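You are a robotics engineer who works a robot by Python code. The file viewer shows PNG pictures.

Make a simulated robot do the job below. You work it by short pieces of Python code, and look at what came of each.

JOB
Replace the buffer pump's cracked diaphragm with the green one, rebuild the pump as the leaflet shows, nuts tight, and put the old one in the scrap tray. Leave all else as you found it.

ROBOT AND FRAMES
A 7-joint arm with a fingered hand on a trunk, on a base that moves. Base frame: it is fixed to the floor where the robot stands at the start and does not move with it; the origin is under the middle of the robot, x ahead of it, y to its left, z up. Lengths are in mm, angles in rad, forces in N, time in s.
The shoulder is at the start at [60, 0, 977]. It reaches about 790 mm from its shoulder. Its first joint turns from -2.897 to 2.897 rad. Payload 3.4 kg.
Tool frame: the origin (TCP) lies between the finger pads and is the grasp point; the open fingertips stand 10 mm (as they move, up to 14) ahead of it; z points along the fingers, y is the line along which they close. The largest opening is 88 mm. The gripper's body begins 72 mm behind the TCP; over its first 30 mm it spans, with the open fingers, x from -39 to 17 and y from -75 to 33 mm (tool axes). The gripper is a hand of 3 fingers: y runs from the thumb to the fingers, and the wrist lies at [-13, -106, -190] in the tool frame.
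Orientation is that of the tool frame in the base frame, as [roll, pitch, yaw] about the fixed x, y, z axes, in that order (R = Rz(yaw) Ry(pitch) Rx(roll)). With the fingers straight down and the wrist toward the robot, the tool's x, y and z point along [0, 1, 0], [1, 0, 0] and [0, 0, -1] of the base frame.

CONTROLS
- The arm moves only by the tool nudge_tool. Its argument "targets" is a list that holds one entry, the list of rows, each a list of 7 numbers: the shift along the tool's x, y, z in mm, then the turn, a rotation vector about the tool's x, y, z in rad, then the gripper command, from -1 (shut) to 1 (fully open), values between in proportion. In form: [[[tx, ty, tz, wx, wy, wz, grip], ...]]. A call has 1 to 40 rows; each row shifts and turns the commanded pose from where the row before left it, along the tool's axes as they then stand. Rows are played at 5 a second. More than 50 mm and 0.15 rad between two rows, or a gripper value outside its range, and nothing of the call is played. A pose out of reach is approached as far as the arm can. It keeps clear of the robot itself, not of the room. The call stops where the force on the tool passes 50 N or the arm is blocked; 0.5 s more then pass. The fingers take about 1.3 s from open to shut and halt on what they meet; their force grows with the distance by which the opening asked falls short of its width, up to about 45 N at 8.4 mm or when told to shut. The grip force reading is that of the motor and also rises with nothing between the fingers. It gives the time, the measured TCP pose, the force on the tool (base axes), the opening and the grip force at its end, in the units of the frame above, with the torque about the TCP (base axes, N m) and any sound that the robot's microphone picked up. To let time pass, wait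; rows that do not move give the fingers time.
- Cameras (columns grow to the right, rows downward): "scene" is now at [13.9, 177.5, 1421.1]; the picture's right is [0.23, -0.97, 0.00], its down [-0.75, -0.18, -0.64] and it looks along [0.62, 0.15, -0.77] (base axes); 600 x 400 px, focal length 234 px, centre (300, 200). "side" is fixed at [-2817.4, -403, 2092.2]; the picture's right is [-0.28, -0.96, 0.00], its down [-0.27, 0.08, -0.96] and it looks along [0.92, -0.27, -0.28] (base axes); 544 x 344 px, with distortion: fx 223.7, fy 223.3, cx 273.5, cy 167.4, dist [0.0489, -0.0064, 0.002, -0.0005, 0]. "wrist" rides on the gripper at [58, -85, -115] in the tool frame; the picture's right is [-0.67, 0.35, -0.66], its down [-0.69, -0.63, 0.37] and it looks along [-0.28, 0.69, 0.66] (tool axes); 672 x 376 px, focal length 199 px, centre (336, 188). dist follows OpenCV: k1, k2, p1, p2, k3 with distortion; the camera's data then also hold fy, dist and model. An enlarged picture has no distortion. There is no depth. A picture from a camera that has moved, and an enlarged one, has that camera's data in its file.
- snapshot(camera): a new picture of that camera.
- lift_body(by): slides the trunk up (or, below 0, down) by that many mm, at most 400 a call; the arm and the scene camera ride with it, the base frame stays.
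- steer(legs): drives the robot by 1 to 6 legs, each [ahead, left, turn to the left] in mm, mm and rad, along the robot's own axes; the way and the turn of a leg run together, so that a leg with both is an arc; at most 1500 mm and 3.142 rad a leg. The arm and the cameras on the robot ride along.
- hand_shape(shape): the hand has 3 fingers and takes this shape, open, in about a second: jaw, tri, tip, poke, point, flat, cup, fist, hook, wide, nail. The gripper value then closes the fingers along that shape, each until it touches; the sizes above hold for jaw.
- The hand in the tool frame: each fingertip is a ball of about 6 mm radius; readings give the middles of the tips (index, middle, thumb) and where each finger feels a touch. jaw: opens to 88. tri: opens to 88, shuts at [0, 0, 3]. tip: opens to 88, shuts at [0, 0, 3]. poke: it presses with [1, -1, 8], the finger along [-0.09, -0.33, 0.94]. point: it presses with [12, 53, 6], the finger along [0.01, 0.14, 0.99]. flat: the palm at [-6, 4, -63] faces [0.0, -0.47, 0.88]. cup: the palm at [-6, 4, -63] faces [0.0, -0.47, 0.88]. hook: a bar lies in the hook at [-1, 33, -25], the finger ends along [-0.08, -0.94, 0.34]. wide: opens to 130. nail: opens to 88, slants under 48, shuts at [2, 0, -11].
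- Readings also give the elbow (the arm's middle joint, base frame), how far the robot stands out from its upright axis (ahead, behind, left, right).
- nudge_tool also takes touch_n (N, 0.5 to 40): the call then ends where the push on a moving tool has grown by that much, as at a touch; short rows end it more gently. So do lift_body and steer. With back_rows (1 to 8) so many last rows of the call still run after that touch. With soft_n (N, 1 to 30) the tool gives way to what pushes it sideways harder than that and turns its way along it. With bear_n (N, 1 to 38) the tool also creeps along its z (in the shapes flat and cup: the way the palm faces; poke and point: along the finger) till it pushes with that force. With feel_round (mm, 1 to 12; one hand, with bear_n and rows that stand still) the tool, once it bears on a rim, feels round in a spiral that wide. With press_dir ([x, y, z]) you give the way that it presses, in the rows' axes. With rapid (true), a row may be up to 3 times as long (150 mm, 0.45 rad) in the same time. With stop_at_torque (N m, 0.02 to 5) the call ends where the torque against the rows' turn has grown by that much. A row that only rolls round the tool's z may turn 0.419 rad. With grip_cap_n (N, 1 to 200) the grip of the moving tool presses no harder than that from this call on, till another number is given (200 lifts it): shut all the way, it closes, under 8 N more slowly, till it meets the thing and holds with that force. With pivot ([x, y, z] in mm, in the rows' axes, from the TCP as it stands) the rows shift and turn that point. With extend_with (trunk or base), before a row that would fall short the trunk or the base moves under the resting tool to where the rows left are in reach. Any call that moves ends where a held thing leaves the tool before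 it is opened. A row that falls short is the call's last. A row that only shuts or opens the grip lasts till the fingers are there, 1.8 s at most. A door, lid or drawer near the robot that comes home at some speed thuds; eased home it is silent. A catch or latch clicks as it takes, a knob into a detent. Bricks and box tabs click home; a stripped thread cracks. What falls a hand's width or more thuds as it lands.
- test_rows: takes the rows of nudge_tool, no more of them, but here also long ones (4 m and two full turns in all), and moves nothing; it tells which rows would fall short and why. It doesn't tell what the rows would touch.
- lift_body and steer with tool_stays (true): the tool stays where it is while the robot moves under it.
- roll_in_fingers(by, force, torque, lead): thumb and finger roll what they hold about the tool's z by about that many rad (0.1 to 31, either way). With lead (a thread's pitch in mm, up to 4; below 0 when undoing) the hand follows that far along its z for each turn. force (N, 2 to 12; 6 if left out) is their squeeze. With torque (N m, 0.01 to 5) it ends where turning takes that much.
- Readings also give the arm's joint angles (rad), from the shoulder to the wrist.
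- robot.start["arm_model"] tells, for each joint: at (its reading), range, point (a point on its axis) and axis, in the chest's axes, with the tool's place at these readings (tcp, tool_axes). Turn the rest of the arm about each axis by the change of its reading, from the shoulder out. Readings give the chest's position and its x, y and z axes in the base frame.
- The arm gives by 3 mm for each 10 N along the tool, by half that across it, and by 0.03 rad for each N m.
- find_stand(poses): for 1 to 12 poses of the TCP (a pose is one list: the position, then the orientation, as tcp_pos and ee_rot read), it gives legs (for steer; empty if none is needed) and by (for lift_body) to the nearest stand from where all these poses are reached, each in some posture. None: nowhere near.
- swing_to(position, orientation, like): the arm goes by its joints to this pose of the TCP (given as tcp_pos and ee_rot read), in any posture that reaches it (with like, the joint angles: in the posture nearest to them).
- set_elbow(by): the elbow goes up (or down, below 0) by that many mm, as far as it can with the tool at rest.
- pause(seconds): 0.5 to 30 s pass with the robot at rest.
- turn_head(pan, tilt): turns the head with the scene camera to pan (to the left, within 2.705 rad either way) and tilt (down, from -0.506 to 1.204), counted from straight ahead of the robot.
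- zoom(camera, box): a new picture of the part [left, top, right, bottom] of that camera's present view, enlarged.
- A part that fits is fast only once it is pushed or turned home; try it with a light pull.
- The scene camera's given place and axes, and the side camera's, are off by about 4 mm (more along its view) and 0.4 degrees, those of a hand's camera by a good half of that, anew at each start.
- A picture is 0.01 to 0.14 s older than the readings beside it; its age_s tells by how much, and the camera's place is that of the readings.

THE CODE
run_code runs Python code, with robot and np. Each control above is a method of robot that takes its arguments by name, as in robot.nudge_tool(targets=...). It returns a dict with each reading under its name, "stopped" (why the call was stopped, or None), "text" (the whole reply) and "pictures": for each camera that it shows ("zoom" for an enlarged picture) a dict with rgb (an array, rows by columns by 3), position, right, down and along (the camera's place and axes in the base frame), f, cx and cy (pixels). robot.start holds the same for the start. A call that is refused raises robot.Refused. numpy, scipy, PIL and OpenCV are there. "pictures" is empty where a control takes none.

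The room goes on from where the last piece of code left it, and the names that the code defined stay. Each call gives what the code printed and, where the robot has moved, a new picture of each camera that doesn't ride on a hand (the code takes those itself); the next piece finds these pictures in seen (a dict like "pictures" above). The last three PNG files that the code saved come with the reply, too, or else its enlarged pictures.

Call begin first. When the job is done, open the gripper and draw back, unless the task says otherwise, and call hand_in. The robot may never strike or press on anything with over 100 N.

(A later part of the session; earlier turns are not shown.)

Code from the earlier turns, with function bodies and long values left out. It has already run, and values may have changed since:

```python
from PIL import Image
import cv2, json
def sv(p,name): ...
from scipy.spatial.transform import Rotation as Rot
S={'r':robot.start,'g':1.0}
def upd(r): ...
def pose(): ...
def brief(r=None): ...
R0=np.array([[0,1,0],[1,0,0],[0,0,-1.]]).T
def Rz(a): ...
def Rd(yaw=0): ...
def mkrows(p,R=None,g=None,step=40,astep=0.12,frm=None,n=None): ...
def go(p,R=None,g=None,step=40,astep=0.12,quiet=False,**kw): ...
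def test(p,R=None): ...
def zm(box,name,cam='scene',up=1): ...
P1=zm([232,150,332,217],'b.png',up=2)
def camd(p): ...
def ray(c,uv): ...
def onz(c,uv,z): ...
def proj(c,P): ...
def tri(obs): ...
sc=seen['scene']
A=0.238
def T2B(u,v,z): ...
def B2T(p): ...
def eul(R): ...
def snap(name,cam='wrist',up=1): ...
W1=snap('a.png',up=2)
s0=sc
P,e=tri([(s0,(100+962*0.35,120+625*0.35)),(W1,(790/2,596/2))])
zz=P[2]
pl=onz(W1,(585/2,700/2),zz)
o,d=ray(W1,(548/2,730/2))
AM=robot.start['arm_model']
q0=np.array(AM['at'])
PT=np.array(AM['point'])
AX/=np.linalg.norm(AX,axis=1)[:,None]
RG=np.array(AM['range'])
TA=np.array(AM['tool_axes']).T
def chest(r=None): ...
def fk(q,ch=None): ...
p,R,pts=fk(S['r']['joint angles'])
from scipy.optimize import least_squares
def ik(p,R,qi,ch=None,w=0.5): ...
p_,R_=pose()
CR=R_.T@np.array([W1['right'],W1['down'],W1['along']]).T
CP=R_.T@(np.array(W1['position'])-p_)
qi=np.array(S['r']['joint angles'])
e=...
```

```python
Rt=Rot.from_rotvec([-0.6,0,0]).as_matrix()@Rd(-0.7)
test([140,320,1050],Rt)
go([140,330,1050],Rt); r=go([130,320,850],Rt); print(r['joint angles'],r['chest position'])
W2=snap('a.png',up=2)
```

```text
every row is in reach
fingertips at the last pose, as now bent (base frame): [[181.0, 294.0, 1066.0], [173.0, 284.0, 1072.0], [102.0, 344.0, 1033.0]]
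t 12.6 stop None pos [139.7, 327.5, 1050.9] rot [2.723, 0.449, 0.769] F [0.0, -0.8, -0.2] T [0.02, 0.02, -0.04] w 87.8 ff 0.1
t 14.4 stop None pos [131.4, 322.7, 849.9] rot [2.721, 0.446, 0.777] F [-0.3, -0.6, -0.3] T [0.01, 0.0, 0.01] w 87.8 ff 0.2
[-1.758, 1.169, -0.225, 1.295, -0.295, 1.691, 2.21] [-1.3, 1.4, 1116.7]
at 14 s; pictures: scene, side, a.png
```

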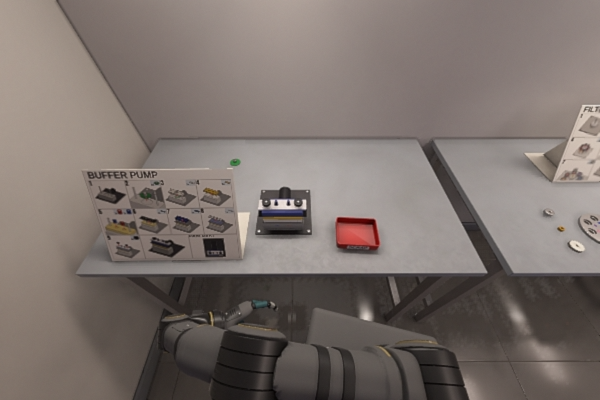

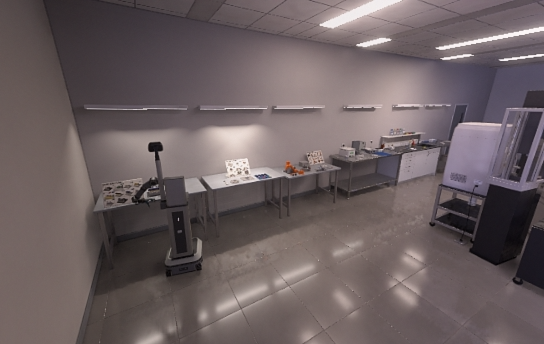

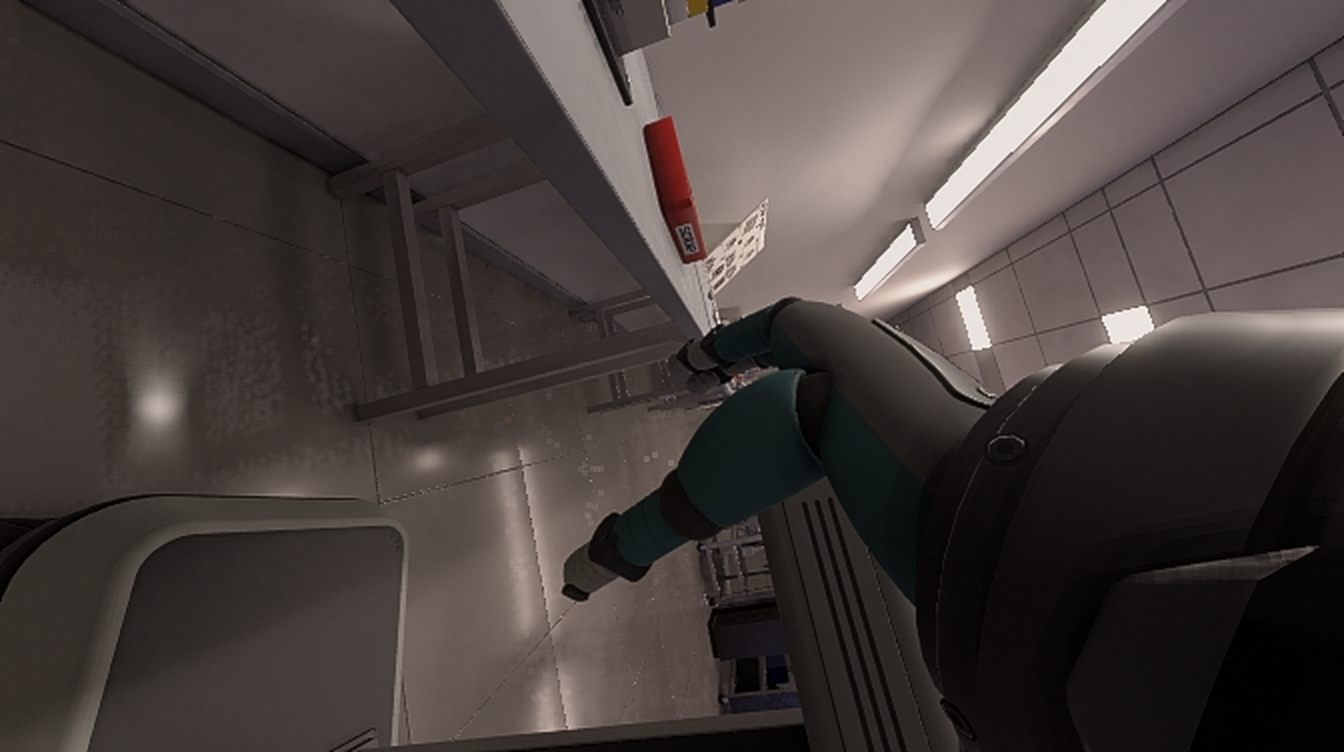

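```python
def ony(c,uv,y):
    o,d=ray(c,uv); return o+d*(y-o[1])/d[1]
print(W2['position'])
for uv in [(758,515),(803,710),(868,555)]:
    print(uv,ony(W2,np.array(uv)/2,179),ony(W2,np.array(uv)/2,-111))
print('column',ony(W2,(803/2,710/2),100),ony(W2,(400/2,746/2),100),ony(W2,(803/2,710/2),-100),ony(W2,(400/2,746/2),-100))
# table edge top: u=const plane
def onu(c,uv,u):
    o,d=ray(c,uv);o=B2T(o);d=B2T(d); return o+d*(u-o[0])/d[0]
print('table',onu(W2,(497/2,0),350),onu(W2,(390/2,0),350))
s1=seen['scene']
G1=zm([205,142,265,182],'a.png',up=2)
print(B2T(onz(s1,(235.5,162.5),833)),B2T(onz(s1,(79,273),833)),B2T(onz(s1,(486,272),833)))
P,e=tri([(s0,(219,124.5)),(s1,(232,168.5))]);print('leaflet top',B2T(P),e)
```

```text
[104.3 469.9 887.7]
(758, 515) [102.12 179.   875.81] [  99.95 -111.    863.96]
(803, 710) [ -6.45 179.   875.73] [-116.85 -111.    863.81]
(868, 555) [ 68.04 179.   936.31] [  31.89 -111.    984.77]
column [-36.52 100.   872.49] [-35.23 100.   518.48] [-112.66 -100.    864.26] [-110.67 -100.    318.85]
table [350.   332.63 843.18] [350.   343.48 815.6 ]
[881.28 467.31 833.  ] [352.37 876.7  833.  ] [ 354.37 -431.25  833.  ]
leaflet top [ 540.11  357.96 1111.93] [0.9934781503236424, 0.9934781503236076]
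at 14 s; pictures: a.png
```

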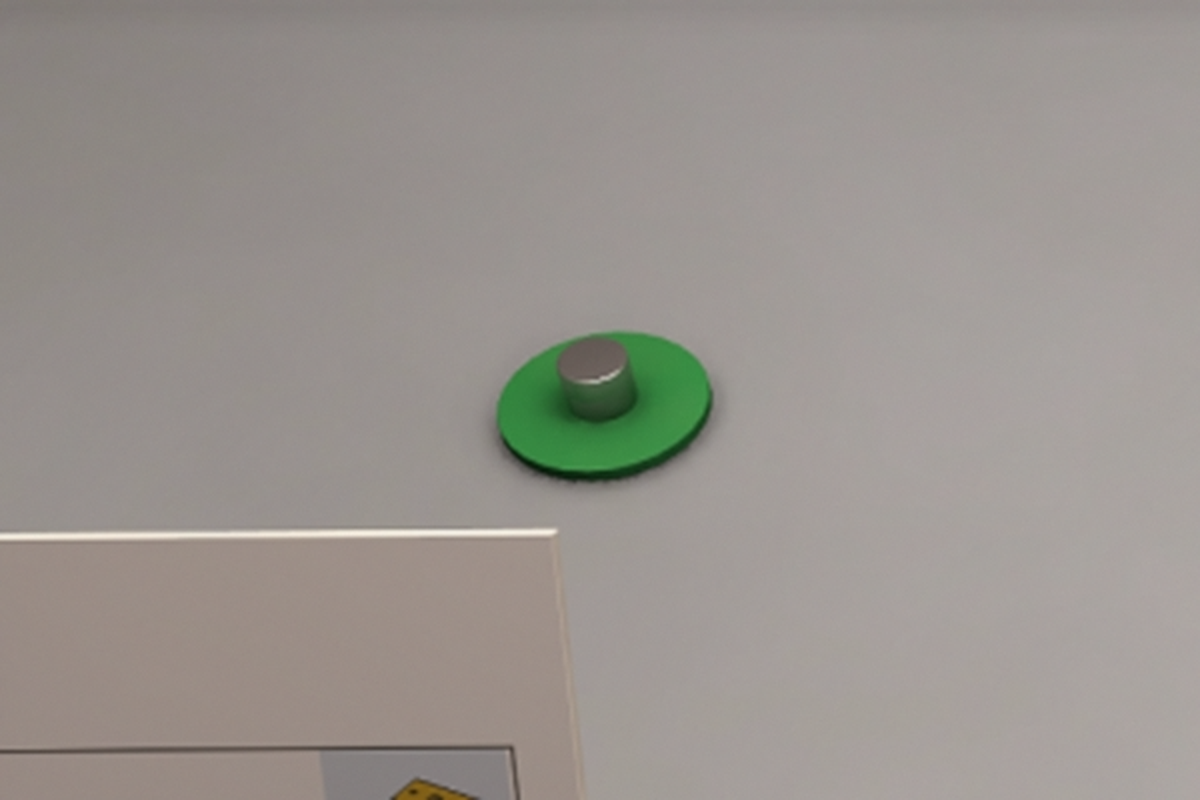

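```python
go([140,330,1100],Rt); go([230,200,1200],R0); r=go([340,0,1200],R0); print(r['joint angles'],r['elbow'],r['chest position'],r['stands out'])
def base(): return np.array(S['r']['robot x, y, heading'])
def drive(u,v,h=A,**kw):
    b=base(); tgt=T2B(u,v,0)[:2]
    legs=[]
    if abs(h-b[2])>0.01: legs.append([0,0,float(h-b[2])]); hh=h
    else: hh=b[2]
    d=Rz(-hh)[:2,:2]@(tgt-b[:2]); legs.append([float(d[0]),float(d[1]),0])
    r=upd(robot.steer(legs=legs,**kw)); b=base(); print(r['stopped'],r['t'],B2T([b[0],b[1],0]),b[2],r['chest position']); return r
drive(120,145)
```

```text
t 16.9 stop None pos [136.5, 323.4, 1058.5] rot [2.731, 0.44, 0.772] F [-0.5, -0.6, 0.0] T [0.01, 0.0, 0.02] w 87.8 ff 0.0
t 19.0 stop None pos [231.7, 203.6, 1198.4] rot [-3.141, 0.001, 1.572] F [0.6, -0.1, 0.2] T [0.0, 0.03, 0.02] w 87.8 ff 0.0
t 21.5 stop None pos [340.5, 0.8, 1203.1] rot [-3.141, 0.0, 1.572] F [0.8, -0.6, -0.1] T [0.02, -0.02, -0.01] w 87.8 ff 0.0
[-1.534, -1.185, -0.609, 2.187, -1.147, 1.593, 0.88] [69.7, -231.7, 1240.1] [-0.8, 0.5, 1117.3] [405.0, 245.0, 252.0, 304.0]
None 24.2 [118.5  147.42   0.  ] 0.24 [82.5, 171.0, 1116.9]
at 24 s; pictures: scene, side
```

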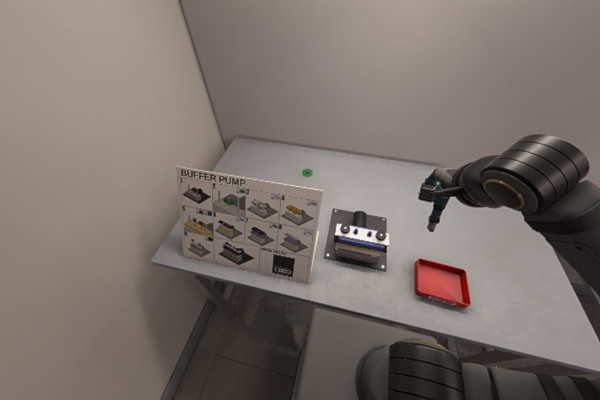

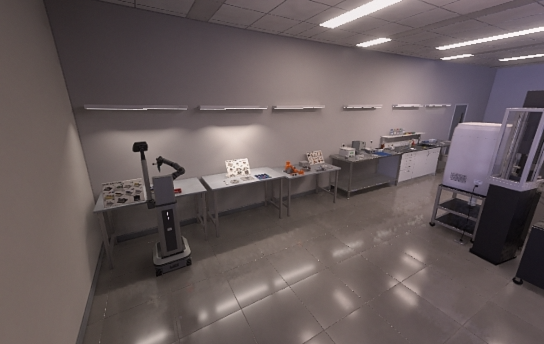

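```python
def goT(u,v,z,yaw=0,R=None,**kw):
    r=go(T2B(u,v,z),Rd(A+yaw) if R is None else R,quiet=True,**kw); bT(r); return r
def bT(r=None):
    r=r or S['r']; p,R=pose()
    rv=Rot.from_matrix(R@Rd(A).T).as_rotvec()
    F=B2T(r['wrist_force']);T=B2T(r['torque'])
    extra=[l for l in r['text'].split('\n') if l.split(':')[0] not in KN and not l.startswith('joints allow')]
    print('t',r['t'],'stop',r['stopped'],'uvz',B2T(p).round(1),'rv',np.round(B2T(rv)*1000).astype(int),'F',F.round(1),'T',T.round(2),'w',r['grip_width'],'ff',r['finger_force'],'cz',r['chest position'][2],extra)
KN=set(robot.start.keys())
upd(robot.turn_head(pan=-0.05,tilt=1.0))
r=goT(520,120,1080); print(r['joint angles'],B2T(r['elbow']))
W3=snap('a.png',up=2)
```

```text
t 26.7 stop None uvz [ 519.1  120.9 1079. ] rv [ 0  3 -2] F [ 0.1 -0.2 -0.4] T [-0.01 -0.01  0.04] w 87.8 ff 0.1 cz 1116.7 []
[-1.417, -1.18, -1.035, 2.377, -1.393, 1.175, 0.862] [ 172.49  -86.4  1233.6 ]
at 27 s; pictures: scene, side, a.png
```

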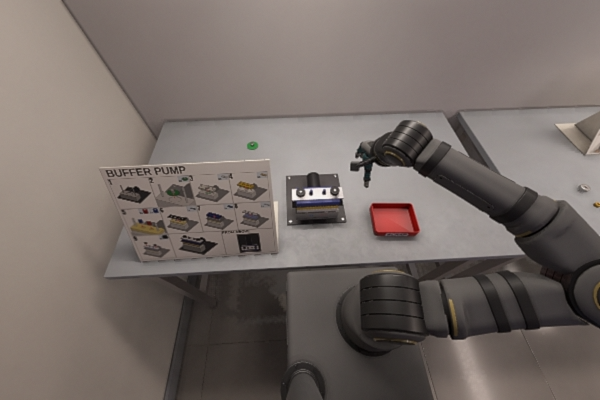

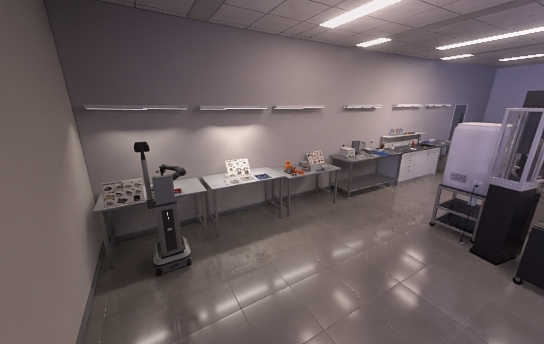

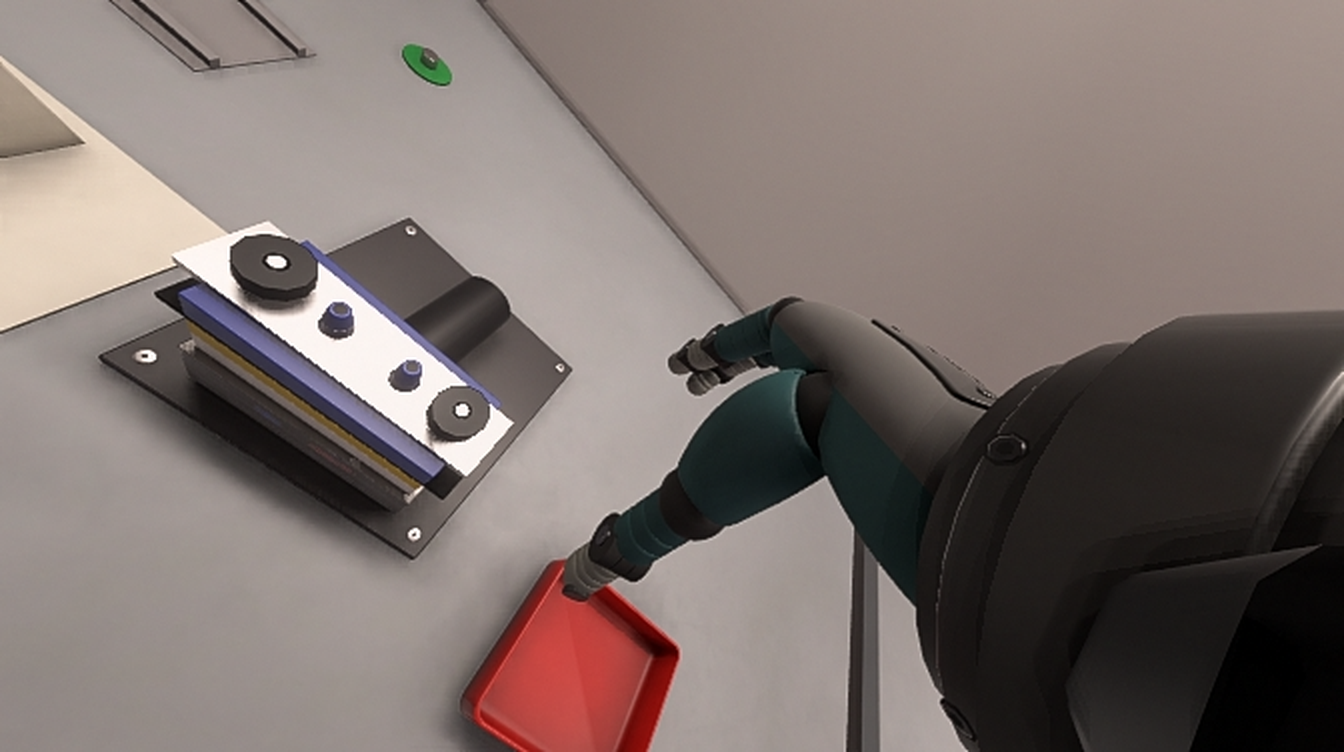

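```python
r=goT(600,180,1150,yaw=0.5); print(r['joint angles'],B2T(r['elbow']))
W4=snap('a.png',up=2)
```

```text
t 28.3 stop None uvz [ 602.6  181.6 1152. ] rv [ -5  -5 505] F [0.2 0.7 0.7] T [0.03 0.   0.01] w 87.8 ff 0.1 cz 1117.4 []
[-1.892, -1.148, -1.115, 1.836, -1.192, 1.227, 0.264] [ 283.96  -64.67 1236.6 ]
at 28 s; pictures: scene, side, a.png
```

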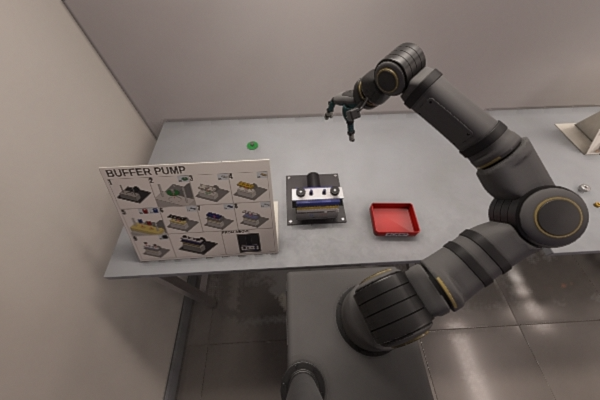

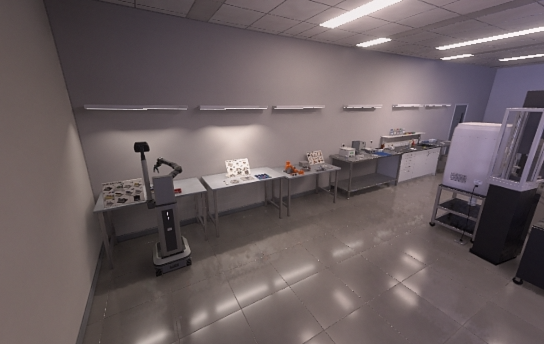

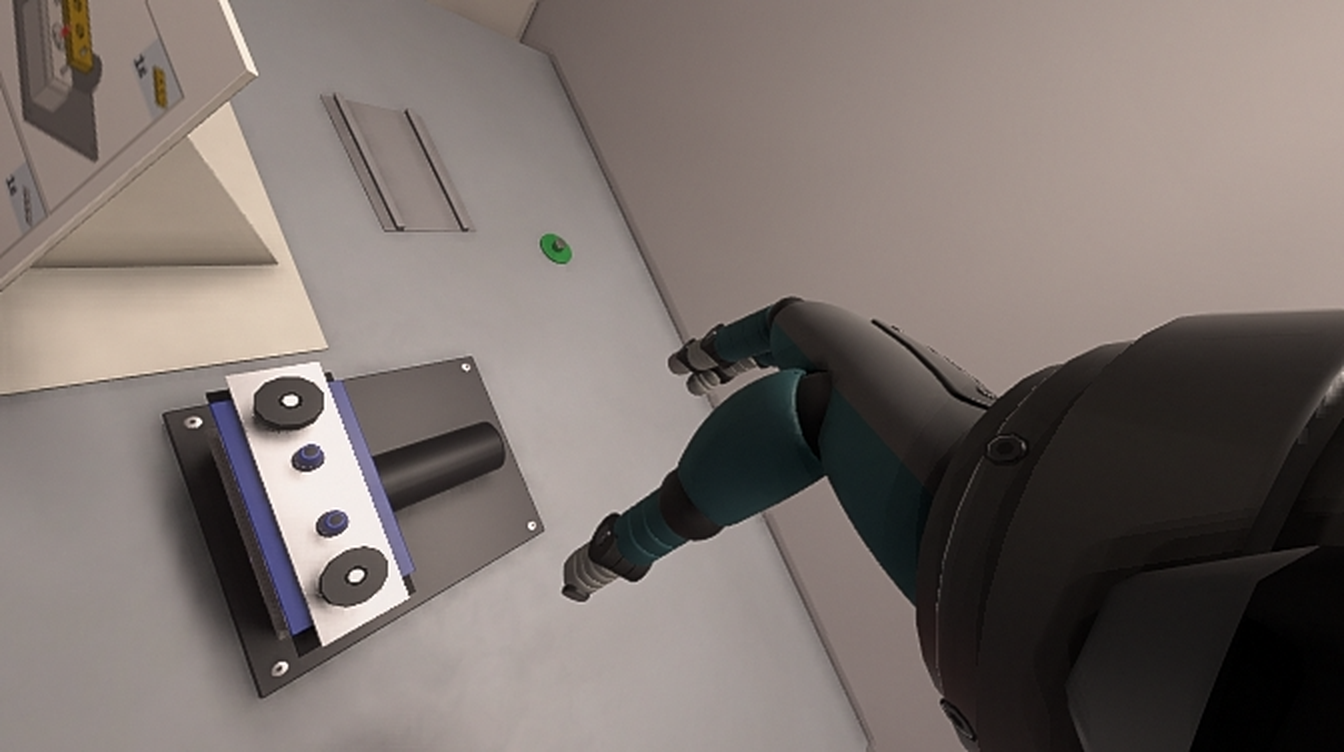

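```python
for nm,a,b in [('studL',(277,262),(290,401)),('studR',(461,410),(355,576)),('scrFL',(146,356),(193,422)),('scrFR',(414,534),(280,668)),('scrBL',(411,230),(466,367)),('scrBR',(560,368),(532,525)),('boss',(430,53),(561,243)),('disc',(427,65),(556,249)),('barbL',(339,311),(313,453)),('barbR',(411,368),(336,520))]:
    P,e=tri([(W3,np.array(a)/2),(W4,np.array(b)/2)]); print(nm,B2T(P),np.round(e,2))
s2=seen['scene']
print(B2T(tri([(G1,(593/2,360/2)),(W4,(561/2,243/2)),(W3,(215,26.5))])[0]))
```

```text
studL [528.83 285.71 974.41] [1.25 1.25]
studR [528.27 182.93 976.51] [0.76 0.76]
scrFL [491.24 322.36 858.24] [1.47 1.47]
scrFR [491.44 147.85 863.6 ] [1.06 1.06]
scrBL [675.66 322.56 859.62] [1.19 1.19]
scrBR [676.46 147.88 857.99] [1.17 1.17]
boss [863.45 474.63 862.23] [0.47 0.47]
disc [862.11 473.56 848.83] [0.63 0.63]
barbL [530.12 254.68 972.8 ] [0.48 0.48]
barbR [529.08 214.41 976.05] [0.9 0.9]
[837.59 454.59 886.06]
at 28 s; pictures: none, as the robot has not moved
```

```python
goT(640,40,1050)
r=upd(robot.hand_shape(shape='tip')); print(r['fingertips'])
goT(640,40,900,g=-0.5)
print(S['r']['fingertips'])
r=goT(640,40,825,step=3,touch_n=2); print(r['text'])
W5=snap('a.png',up=2)
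zm([330,100,480,200],'b.png',up=2)
```

```text
t 29.9 stop None uvz [ 638.3   37.6 1050.8] rv [ 4  4 -2] F [-0.9 -0.1  0.2] T [0.01 0.03 0.  ] w 87.8 ff 0.0 cz 1117.8 []
[[0.8, 48.3, 2.0], [-6.7, -2.1, -36.8], [-0.5, -50.9, 0.9]]
t 32.3 stop None uvz [637.6  39.8 895.7] rv [ 4  2 -2] F [0.4 0.1 0.4] T [ 0.01 -0.    0.05] w 24.4 ff 7.1 cz 1117.8 []
[[-0.2, 15.6, 2.5], [-8.0, -3.1, -39.7], [-0.2, -17.6, 1.3]]
t 35.9 stop stopped in row 16: the force on the tool changed by as much as was asked; the commanded pose now lies on the row's line, as far along as the tool got uvz [640.3  39.5 860.1] rv [2 2 0] F [0.3 0.5 1.4] T [ 0.03 -0.02 -0.03] w 22.4 ff 0.0 cz 1117.8 ['touch: [[3.1, 17.5, 9.7], -, -]', "stopped in row 16: the force on the tool changed by as much as was asked; the commanded pose now lies on the row's line, as far along as the tool got"]
t: 35.9
tcp_pos: [612.9, 189.3, 860.1]
ee_rot: [-3.14, -0.002, 1.809]
wrist_force: [0.2, 0.6, 1.4]
torque: [0.03, -0.01, -0.03]
grip_width: 22.4
finger_force: 0.0
shape: tip
fingertips: [[-0.9, 16.6, 3.3], [-8.0, -3.1, -39.7], [-0.2, -17.6, 1.3]]
touch: [[3.1, 17.5, 9.7], -, -]
joint angles: [-1.855, -1.218, -1.99, 1.95, -1.955, 0.572, 0.956]
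elbow: [293.7, -14.4, 1194.7]
joints allow a turn about the tool's z of: [2.967, -0.175]
trunk travel left (down, up): [-590.0, 0.0]
robot x, y, heading: [80.4, 171.0, 0.24]
stands out: [558.0, 276.0, 279.0, 305.0]
chest position: [82.4, 171.1, 1117.8]
chest axes: [[0.9724, 0.2333, 0.0003], [-0.2333, 0.9724, 0.0], [-0.0003, 0.0, 1.0]]
head pan, tilt: [-0.051, 1.002]
stopped in row 16: the force on the tool changed by as much as was asked; the commanded pose now lies on the row's line, as far along as the tool got
at 36 s; pictures: scene, side, a.png, b.png
```

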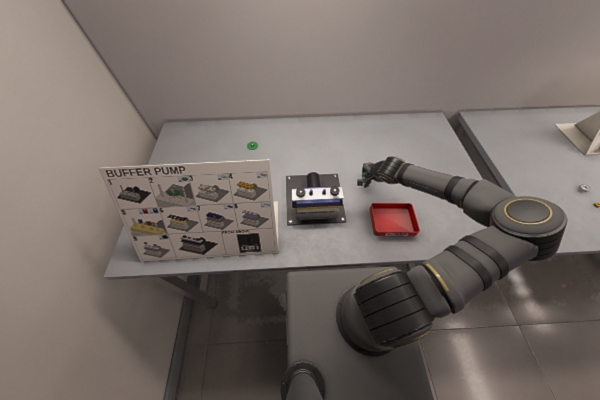

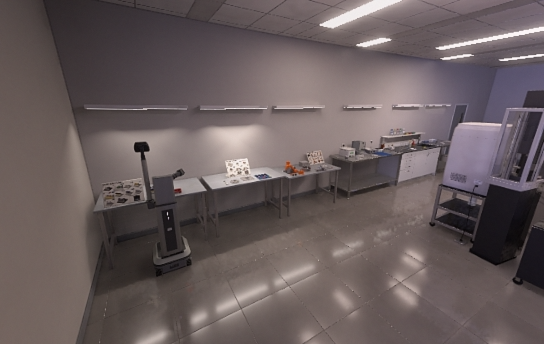

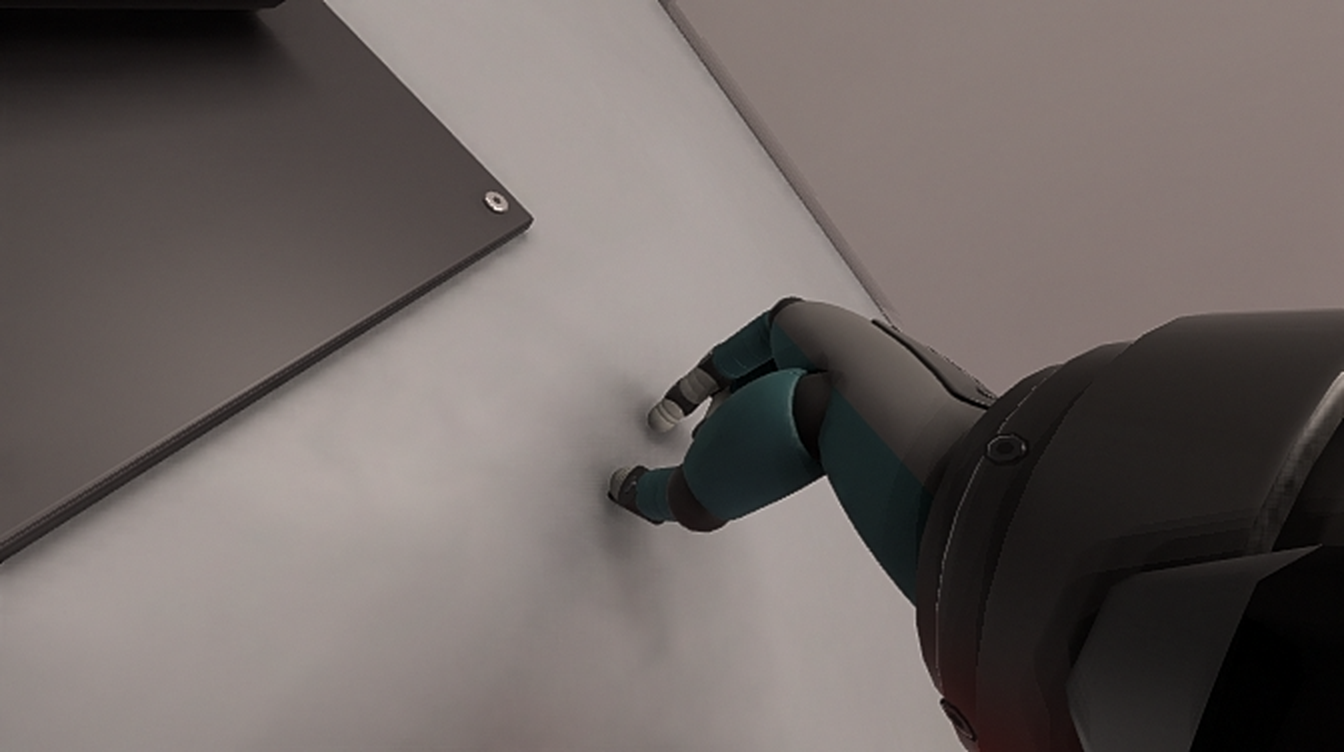

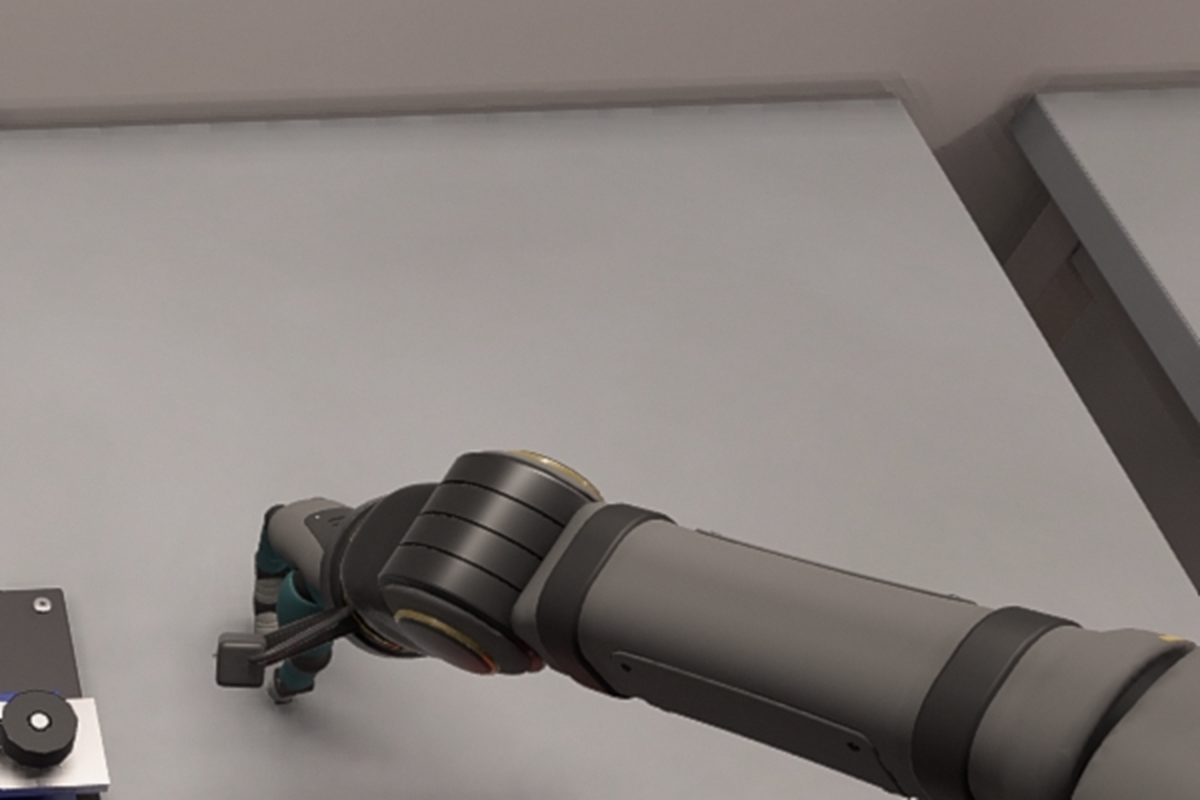

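```python
ZT=850.3
goT(640,60,1100)
print(B2T(onz(G1,(604/2,402/2),853)))
def segd(a,b,P):
    t=np.clip((P-a)@(b-a)/((b-a)@(b-a)),0,1);return np.linalg.norm(P-(a+t[:,None]*(b-a)),axis=1).min()
LF=np.array([T2B(400+s*140,v,850+s*265) for s in np.linspace(0,1,20) for v in (357,400,450,500)])
PU=np.array([T2B(530,v,978) for v in np.linspace(155,315,9)])
def armclr(q,ch=None):
    p,R,pts=fk(q,ch)
    ch_=[pts[1],pts[3],pts[5],pts[6],p]
    return [round(min(segd(ch_[i],ch_[i+1],X) for i in range(4))) for X in (LF,PU)],B2T(pts[3]).round()
cp,cR=chest()
for ur in (220,250,270):
  ch=(cp+T2B(ur-118.5,0,0),cR); q=np.array(S['r']['joint angles'])
  for tg in [(760,100,1100),(800,300,1050),(862,467,1000),(862,467,860)]:
    q,e=ik(T2B(*tg),Rd(A+0.5*(tg[1]>200)),q,ch); print(ur,tg,round(e,1),q,armclr(q,ch))
```

```text
t 37.8 stop None uvz [ 639.7   61.1 1098.4] rv [-4  3 -3] F [ 0.7 -0.5  0.3] T [ 0.01  0.01 -0.01] w 22.3 ff 0.1 cz 1117.6 []
[861.29 460.96 853.  ]
220 (760, 100, 1100) 0.0 [-1.84 -0.89 -1.46  1.79 -1.25  0.97  0.62] ([311, 266], array([ 368.,  -39., 1284.]))
220 (800, 300, 1050) 0.0 [-2.46 -1.08 -1.63  1.55 -1.34  0.92  0.43] ([240, 257], array([ 483.,   26., 1238.]))
220 (862, 467, 1000) 58.6 [-2.81 -1.42 -1.59  1.35 -1.82  0.85  0.67] ([166, 184], array([ 537.,   94., 1157.]))
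220 (862, 467, 860) 75.2 [-2.81 -1.42 -1.95  1.42 -1.95  0.53  0.93] ([166, 152], array([ 538.,   91., 1145.]))
250 (760, 100, 1100) 0.0 [-1.7  -0.88 -1.37  1.92 -1.23  0.96  0.65] ([293, 259], array([ 371.,  -45., 1289.]))
250 (800, 300, 1050) 0.0 [-2.37 -1.03 -1.59  1.71 -1.34  0.9   0.52] ([241, 247], array([ 497.,   13., 1250.]))
250 (862, 467, 1000) 45.3 [-2.81 -1.41 -1.57  1.41 -1.84  0.92  0.72] ([178, 178], array([ 567.,   94., 1158.]))
250 (862, 467, 860) 60.9 [-2.81 -1.42 -1.93  1.48 -1.98  0.59  0.98] ([177, 164], array([ 568.,   92., 1146.]))
270 (760, 100, 1100) 0.0 [-1.61 -0.89 -1.3   2.   -1.23  0.96  0.67] ([281, 242], array([ 373.,  -49., 1289.]))
270 (800, 300, 1050) 0.0 [-2.31 -1.01 -1.56  1.8  -1.35  0.89  0.57] ([241, 237], array([ 506.,    5., 1257.]))
270 (862, 467, 1000) 37.3 [-2.81 -1.4  -1.57  1.46 -1.84  0.96  0.76] ([186, 177], array([ 586.,   95., 1163.]))
270 (862, 467, 860) 52.2 [-2.81 -1.42 -1.92  1.52 -2.    0.63  1.01] ([184, 167], array([ 588.,   92., 1146.]))
at 38 s; pictures: scene, side
```

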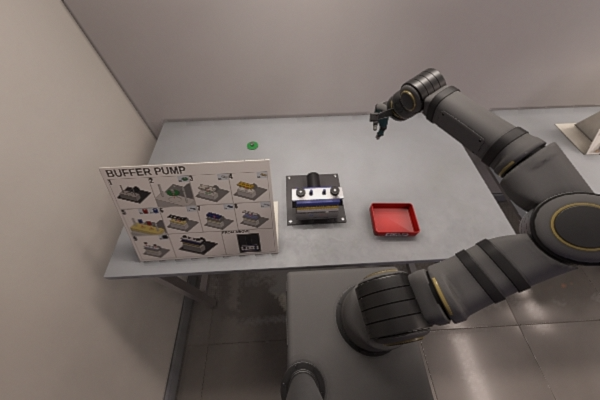

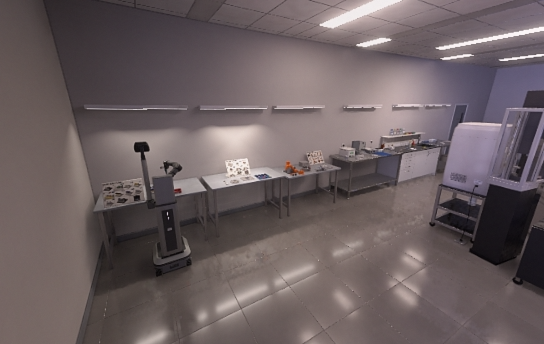

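```python
def marg(q): return np.minimum(q-RG[:,0],RG[:,1]-q).min()
qa=np.array(S['r']['joint angles']);print(qa)
qb=qa.copy(); qb[0]+=np.pi; qb[1]*=-1; qb[2]+=np.pi
p,R=pose()
for q1 in (0.2,0.6,1.0,1.3):
    qi=np.array([q1,0.6,q1,1.9,-q1,1.0,1.2]); q,e=ik(p,R,qi,w=2); print(q,round(e,1),armclr(q))
qs=ik(p,R,np.array([0.8,0.6,0.8,1.9,-0.8,1.0,1.2]),w=1)[0]
for ur in (220,250,270):
  ch=(cp+T2B(ur-118.5,0,0),cR); q=qs.copy()
  for tg in [(760,100,1100),(800,300,1050),(862,467,1000),(862,467,860)]:
    q,e=ik(T2B(*tg),Rd(A+0.5*(tg[1]>200)),q,ch); print(ur,tg,round(e,1),q,armclr(q,ch))
```

```text
[-1.69 -0.94 -1.41  1.83 -1.23  0.97  0.52]
[ 0.54  0.12  0.29  1.83  0.21  0.57 -0.4 ] 0.1 ([311, 188], array([ 242.,  121., 1372.]))
[ 1.48  0.59  1.54  1.83 -0.81  0.71  0.32] 0.1 ([311, 188], array([ 228.,    4., 1334.]))
[ 1.47  0.77  1.65  1.83 -1.06  0.84  0.46] 0.0 ([311, 188], array([ 233.,  -30., 1306.]))
[ 1.46  0.89  1.71  1.83 -1.18  0.93  0.51] 0.0 ([311, 188], array([ 237.,  -48., 1286.]))
220 (760, 100, 1100) 0.0 [ 1.31  0.65  1.53  1.79 -0.97  0.78  0.5 ] ([312, 266], array([ 356.,   -0., 1324.]))
220 (800, 300, 1050) 0.0 [ 0.65  0.91  1.34  1.55 -1.12  0.78  0.37] ([240, 269], array([ 470.,   44., 1271.]))
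220 (862, 467, 1000) 0.0 [-0.15  1.28  1.15  0.68 -1.26  0.93  0.33] ([127, 196], array([ 529.,  213., 1180.]))
220 (862, 467, 860) 0.0 [-0.16  1.5   1.04  0.69 -1.36  0.69  0.41] ([109, 137], array([ 536.,  216., 1119.]))
250 (760, 100, 1100) 0.0 [ 1.5   0.62  1.67  1.92 -0.94  0.75  0.51] ([293, 259], array([ 357.,    0., 1332.]))
250 (800, 300, 1050) 0.0 [ 0.75  0.84  1.39  1.71 -1.12  0.74  0.44] ([241, 255], array([ 481.,   34., 1286.]))
250 (862, 467, 1000) 0.0 [-0.02  1.17  1.15  0.99 -1.31  0.88  0.52] ([160, 205], array([ 558.,  181., 1205.]))
250 (862, 467, 860) 0.0 [-0.06  1.39  0.98  1.   -1.49  0.64  0.67] ([137, 163], array([ 570.,  190., 1146.]))
270 (760, 100, 1100) 0.0 [ 1.62  0.63  1.78  2.   -0.95  0.76  0.53] ([281, 242], array([ 358.,   -3., 1333.]))
270 (800, 300, 1050) 0.0 [ 0.82  0.81  1.45  1.8  -1.14  0.73  0.5 ] ([241, 241], array([ 488.,   28., 1293.]))
270 (862, 467, 1000) 0.0 [ 0.04  1.13  1.17  1.14 -1.36  0.86  0.62] ([175, 204], array([ 575.,  167., 1217.]))
270 (862, 467, 860) 0.0 [-0.02  1.34  0.98  1.15 -1.58  0.64  0.82] ([152, 169], array([ 590.,  178., 1159.]))
at 38 s; pictures: none, as the robot has not moved
```

```python
qt=np.array([1.47,0.77,1.65,1.83,-1.06,0.84,0.46])
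for s in np.linspace(0,1,7):
    q=qa+(qt-qa)*s; print(B2T(fk(q)[0]).round(),armclr(q))
p,R=pose()
r=upd(robot.swing_to(position=list(map(float,p)),orientation=eul(R),like=list(qt))); bT(); print(r['joint angles'])
r=goT(820,60,900); print(r['joint angles'],B2T(r['elbow']))
r=goT(640,100,1080); print(r['joint angles'],B2T(r['elbow']))
```

```text
[ 639.   59. 1099.] ([313, 189], array([ 239.,  -55., 1276.]))
[ 601.   18. 1278.] ([381, 337], array([ 150.,    5., 1338.]))
[ 591.   62. 1325.] ([360, 365], array([ 137.,   97., 1372.]))
[ 628.   92. 1243.] ([277, 290], array([ 193.,  151., 1380.]))
[ 645.   87. 1113.] ([220, 190], array([ 262.,  132., 1367.]))
[ 639.   87. 1043.] ([246, 144], array([ 285.,   55., 1341.]))
[ 641.   61. 1101.] ([311, 190], array([ 233.,  -30., 1307.]))
t 42.8 stop None uvz [ 638.8   60.7 1099.9] rv [-3  2 -7] F [ 0.2 -0.6 -0.5] T [0.01 0.03 0.  ] w 22.3 ff 0.0 cz 1118.2 []
[1.475, 0.73, 1.623, 1.829, -1.0, 0.812, 0.431]
t 45.5 stop None uvz [821.1  60.7 902.5] rv [ 0 -2  3] F [-0.4  0.3  0.1] T [-0.   -0.01  0.06] w 22.3 ff 0.1 cz 1115.8 []
[0.607, 1.368, 1.065, 0.902, -1.25, 0.689, 0.267] [ 410.32   22.29 1153.8 ]
t 47.4 stop None uvz [ 641.5   99.  1075.5] rv [ 0 -2  3] F [ 0.4 -0.3 -0.7] T [-0.   -0.02  0.01] w 22.3 ff 0.0 cz 1116.3 []
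[1.403, 0.663, 1.567, 1.908, -1.03, 0.721, 0.559] [ 242.24   -5.46 1320.9 ]
at 47 s; pictures: scene, side
```

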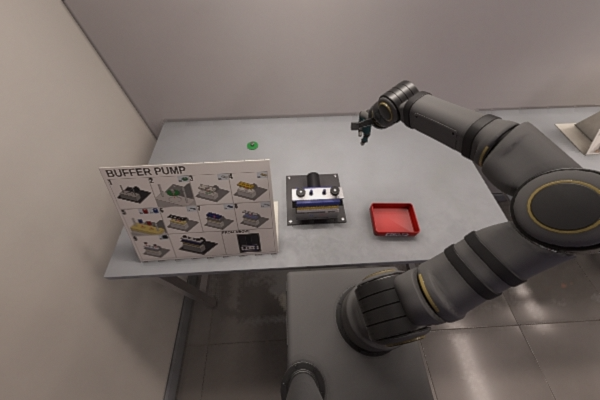

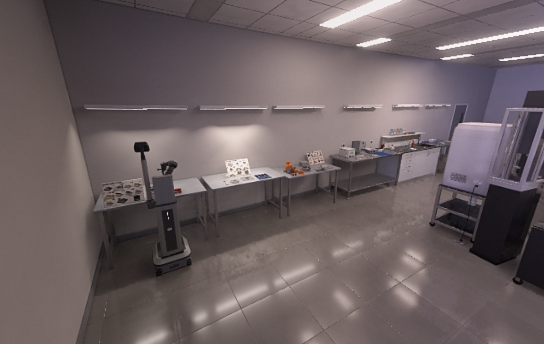

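```python
r=drive(245,142,h=base()[2],touch_n=8); bT()
r=goT(780,250,1050,yaw=0.3); print(r['joint angles'],armclr(r['joint angles']))
W6=snap('a.png',up=2)
```

```text
None 52.7 [243.95 142.4    0.  ] 0.23 [204.1, 195.2, 1117.7]
t 52.7 stop None uvz [ 765.    93.5 1075.5] rv [-4  3  1] F [-0.9 -0.1  0.2] T [-0.01 -0.03 -0.04] w 22.3 ff 0.1 cz 1117.7 []
t 54.1 stop None uvz [ 778.1  248.5 1051.5] rv [ -3  -1 298] F [-0.  -0.1  0. ] T [ 0.03  0.01 -0.01] w 22.3 ff 0.0 cz 1117.9 []
[0.913, 0.693, 1.4, 1.847, -1.115, 0.684, 0.641] ([238, 258], array([ 436.,   26., 1315.]))
at 54 s; pictures: scene, side, a.png
```

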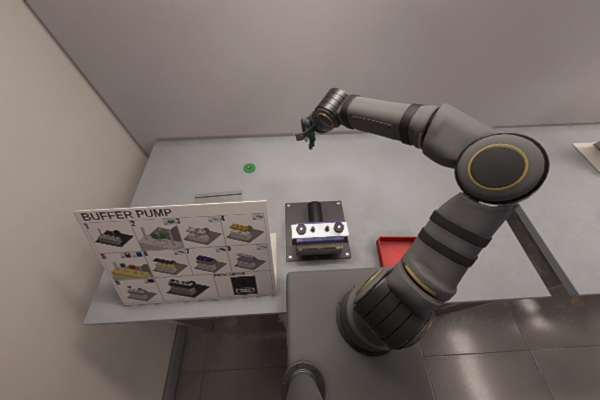

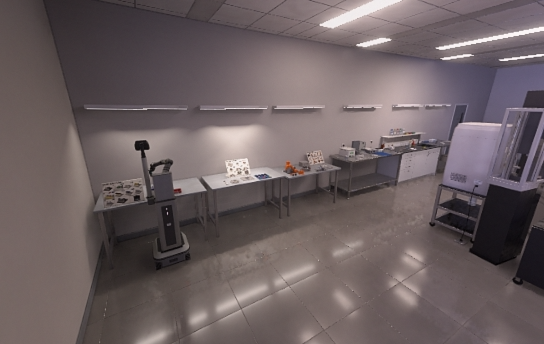

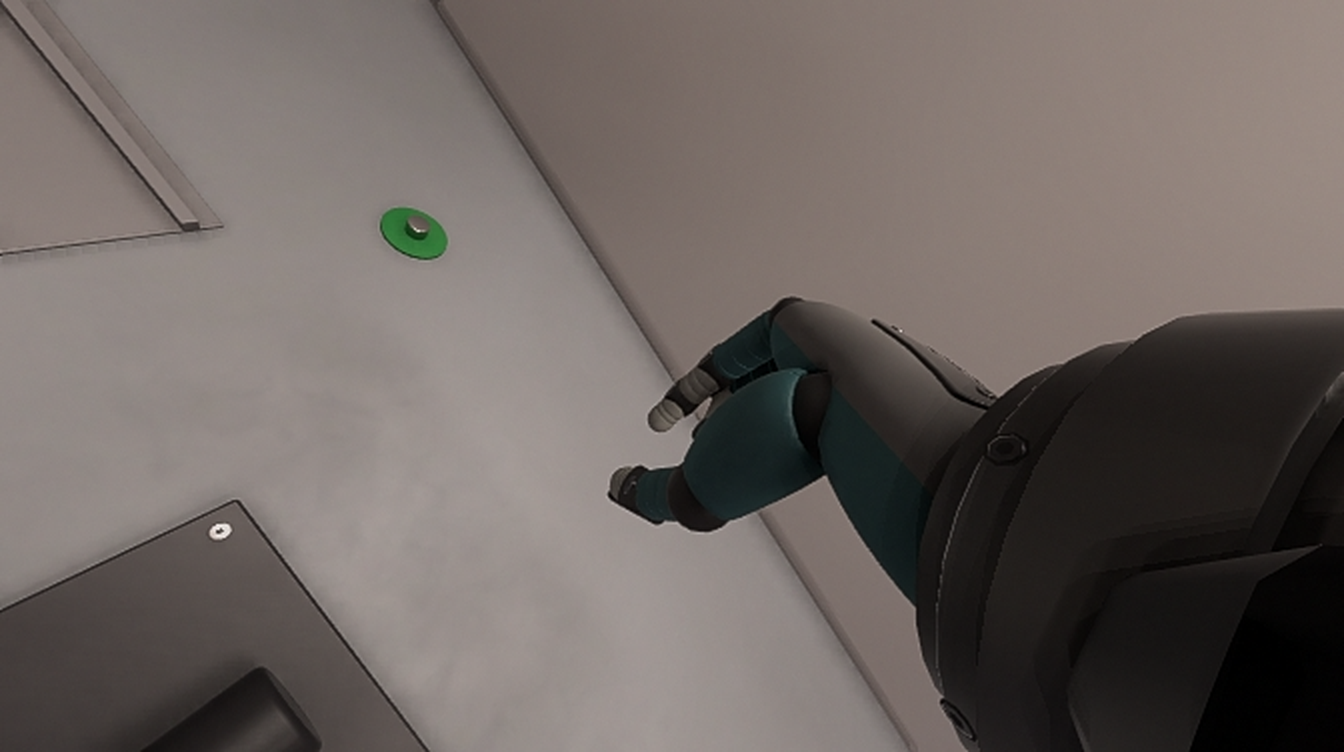

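```python
def wzoom(P,name=None,half=56,up=2,cam='wrist'):
    c=robot.snapshot(camera=cam)['pictures'][cam]
    x,y=proj(c,P); H,W=c['rgb'].shape[:2]; hh=half*H/W
    x=np.clip(x,half,W-half);y=np.clip(y,hh,H-hh)
    p=robot.zoom(camera=cam,box=[float(x-half),float(y-hh),float(x+half),float(y+hh)])['pictures']['zoom']
    p['tcp']=pose()
    if name:
        im=Image.fromarray(np.asarray(p['rgb']).astype('uint8')); im=im.resize((im.width*up,im.height*up),Image.LANCZOS); im.save(name)
    return p
def green_fit(p):
    im=np.asarray(p['rgb']).astype(float); m=((im[...,1]>im[...,0]*1.5)&(im[...,1]>im[...,2]*1.35)&(im[...,1]>25)).astype('uint8')
    cs,_=cv2.findContours(m,cv2.RETR_EXTERNAL,cv2.CHAIN_APPROX_NONE); c=max(cs,key=cv2.contourArea)[:,0,:]+0.5
    P=np.array([B2T(onz(p,uv,ZT+1.5))[:2] for uv in c]); 
    s=least_squares(lambda x:np.linalg.norm(P-x[:2],axis=1)-x[2],[*P.mean(0),20],loss='soft_l1',f_scale=0.3); return s.x
print(green_fit(wzoom(T2B(862,467,853))))
r=goT(850,440,980,yaw=0.5); print(r['joint angles'],armclr(r['joint angles']))
Z1=wzoom(T2B(862,467,853));print(green_fit(Z1))
r=goT(862,467,905,yaw=0.5,g=-0.3); print(r['joint angles'],armclr(r['joint angles']))
Z2=wzoom(T2B(862,467,865),'a.png',half=80);print(green_fit(Z2))
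```

```text
[861.13 468.98  24.25]
t 55.9 stop None uvz [850.4 443.3 979.2] rv [  6   2 502] F [-0.3 -0.3  0.2] T [-0.02  0.01  0.02] w 22.3 ff 0.0 cz 1115.7 []
[0.059, 1.133, 1.086, 1.127, -1.276, 0.787, 0.55] ([165, 211], array([ 549.,  156., 1212.]))
[861.04 470.9   23.8 ]
t 56.9 stop None uvz [862.2 467.7 905.7] rv [  3  -4 501] F [ 0.3 -0.2  0.6] T [-0.   -0.01 -0.03] w 30.9 ff 0.0 cz 1115.7 []
[-0.093, 1.304, 0.972, 0.948, -1.326, 0.689, 0.565] ([133, 179], array([ 558.,  192., 1166.]))
[861.42 471.41  23.61]
at 57 s; pictures: scene, side, a.png
```

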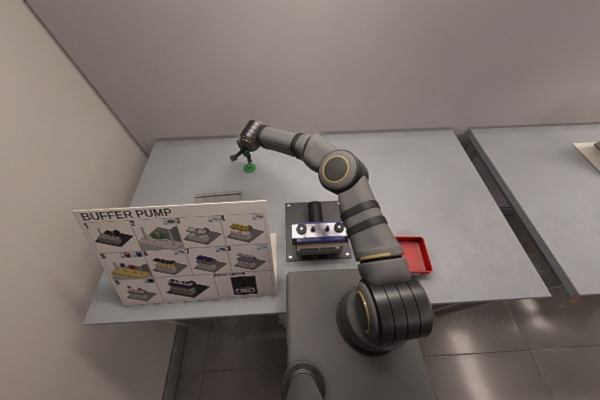

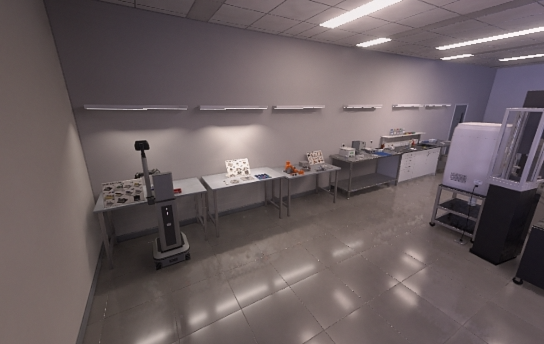

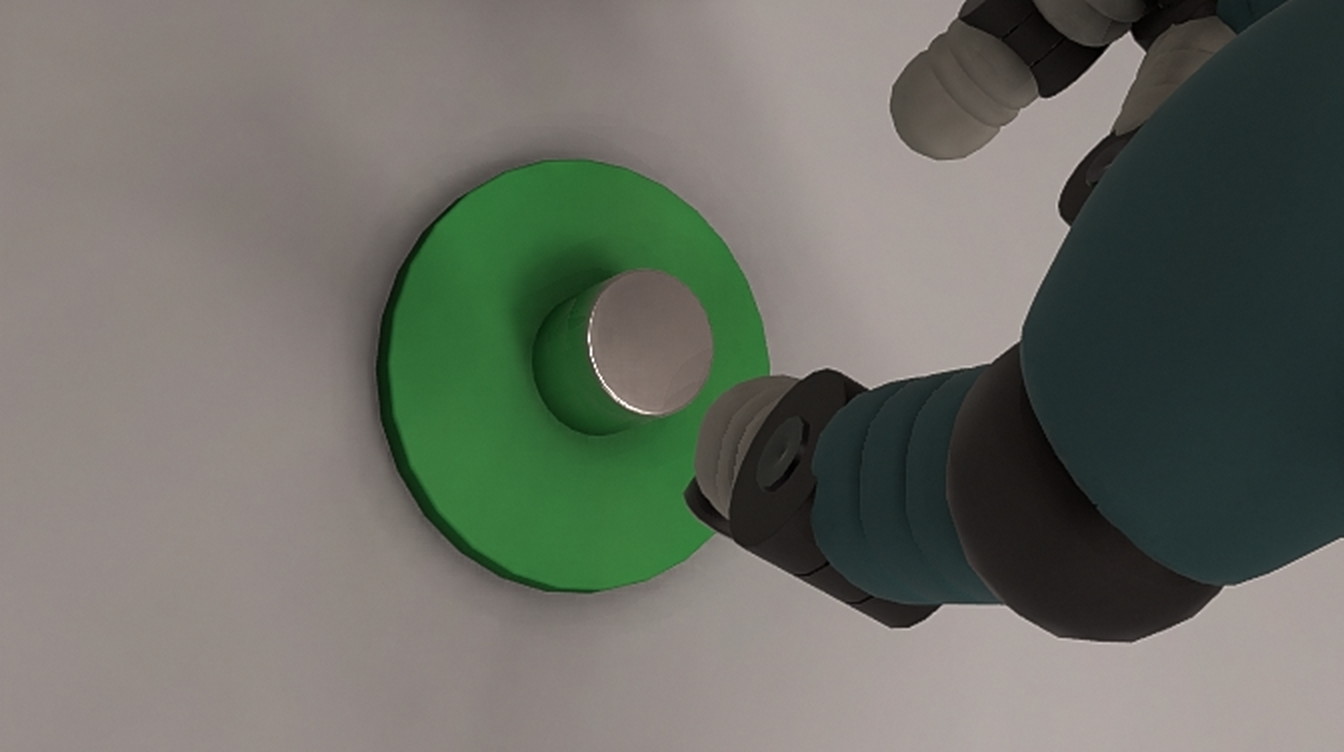

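```python
from PIL import ImageDraw
def overlay(p,name,pts=[],circ=[],lines=[],up=2,gain=1.0):
    a=np.clip(np.asarray(p['rgb']).astype(float)*gain,0,255).astype('uint8')
    im=Image.fromarray(a); im=im.resize((im.width*up,im.height*up),Image.LANCZOS); d=ImageDraw.Draw(im)
    for P,r in pts:
        x,y=proj(p,P)*up; rr=r*p['f']*up/((P-p['position'])@p['along']); d.ellipse([x-rr,y-rr,x+rr,y+rr],outline='yellow'); d.point([x,y],fill='yellow')
    for P,r in circ:
        t=np.linspace(0,2*np.pi,60); X=proj(p,P+r*np.c_[np.cos(t),np.sin(t),0*t])*up; d.line([tuple(x) for x in X],fill='cyan')
    for L in lines:
        X=proj(p,np.array(L))*up; d.line([tuple(x) for x in X],fill='magenta')
    im.save(name)
def tips():
    p,R=pose(); return [p+R@np.array(t) for t in S['r']['fingertips']]
print(S['r']['fingertips'])
overlay(Z2,'a.png',pts=[(t,6) for t in tips()],circ=[(T2B(861.4,471.4,853.3),23),(T2B(861.4,471.4,853.3),7.5),(T2B(861.4,471.4,867),7.5)],gain=1.4)
```

```text
[[0.6, 20.7, 3.0], [-8.0, -3.1, -39.7], [-0.4, -21.0, 2.1]]
at 57 s; pictures: a.png
```

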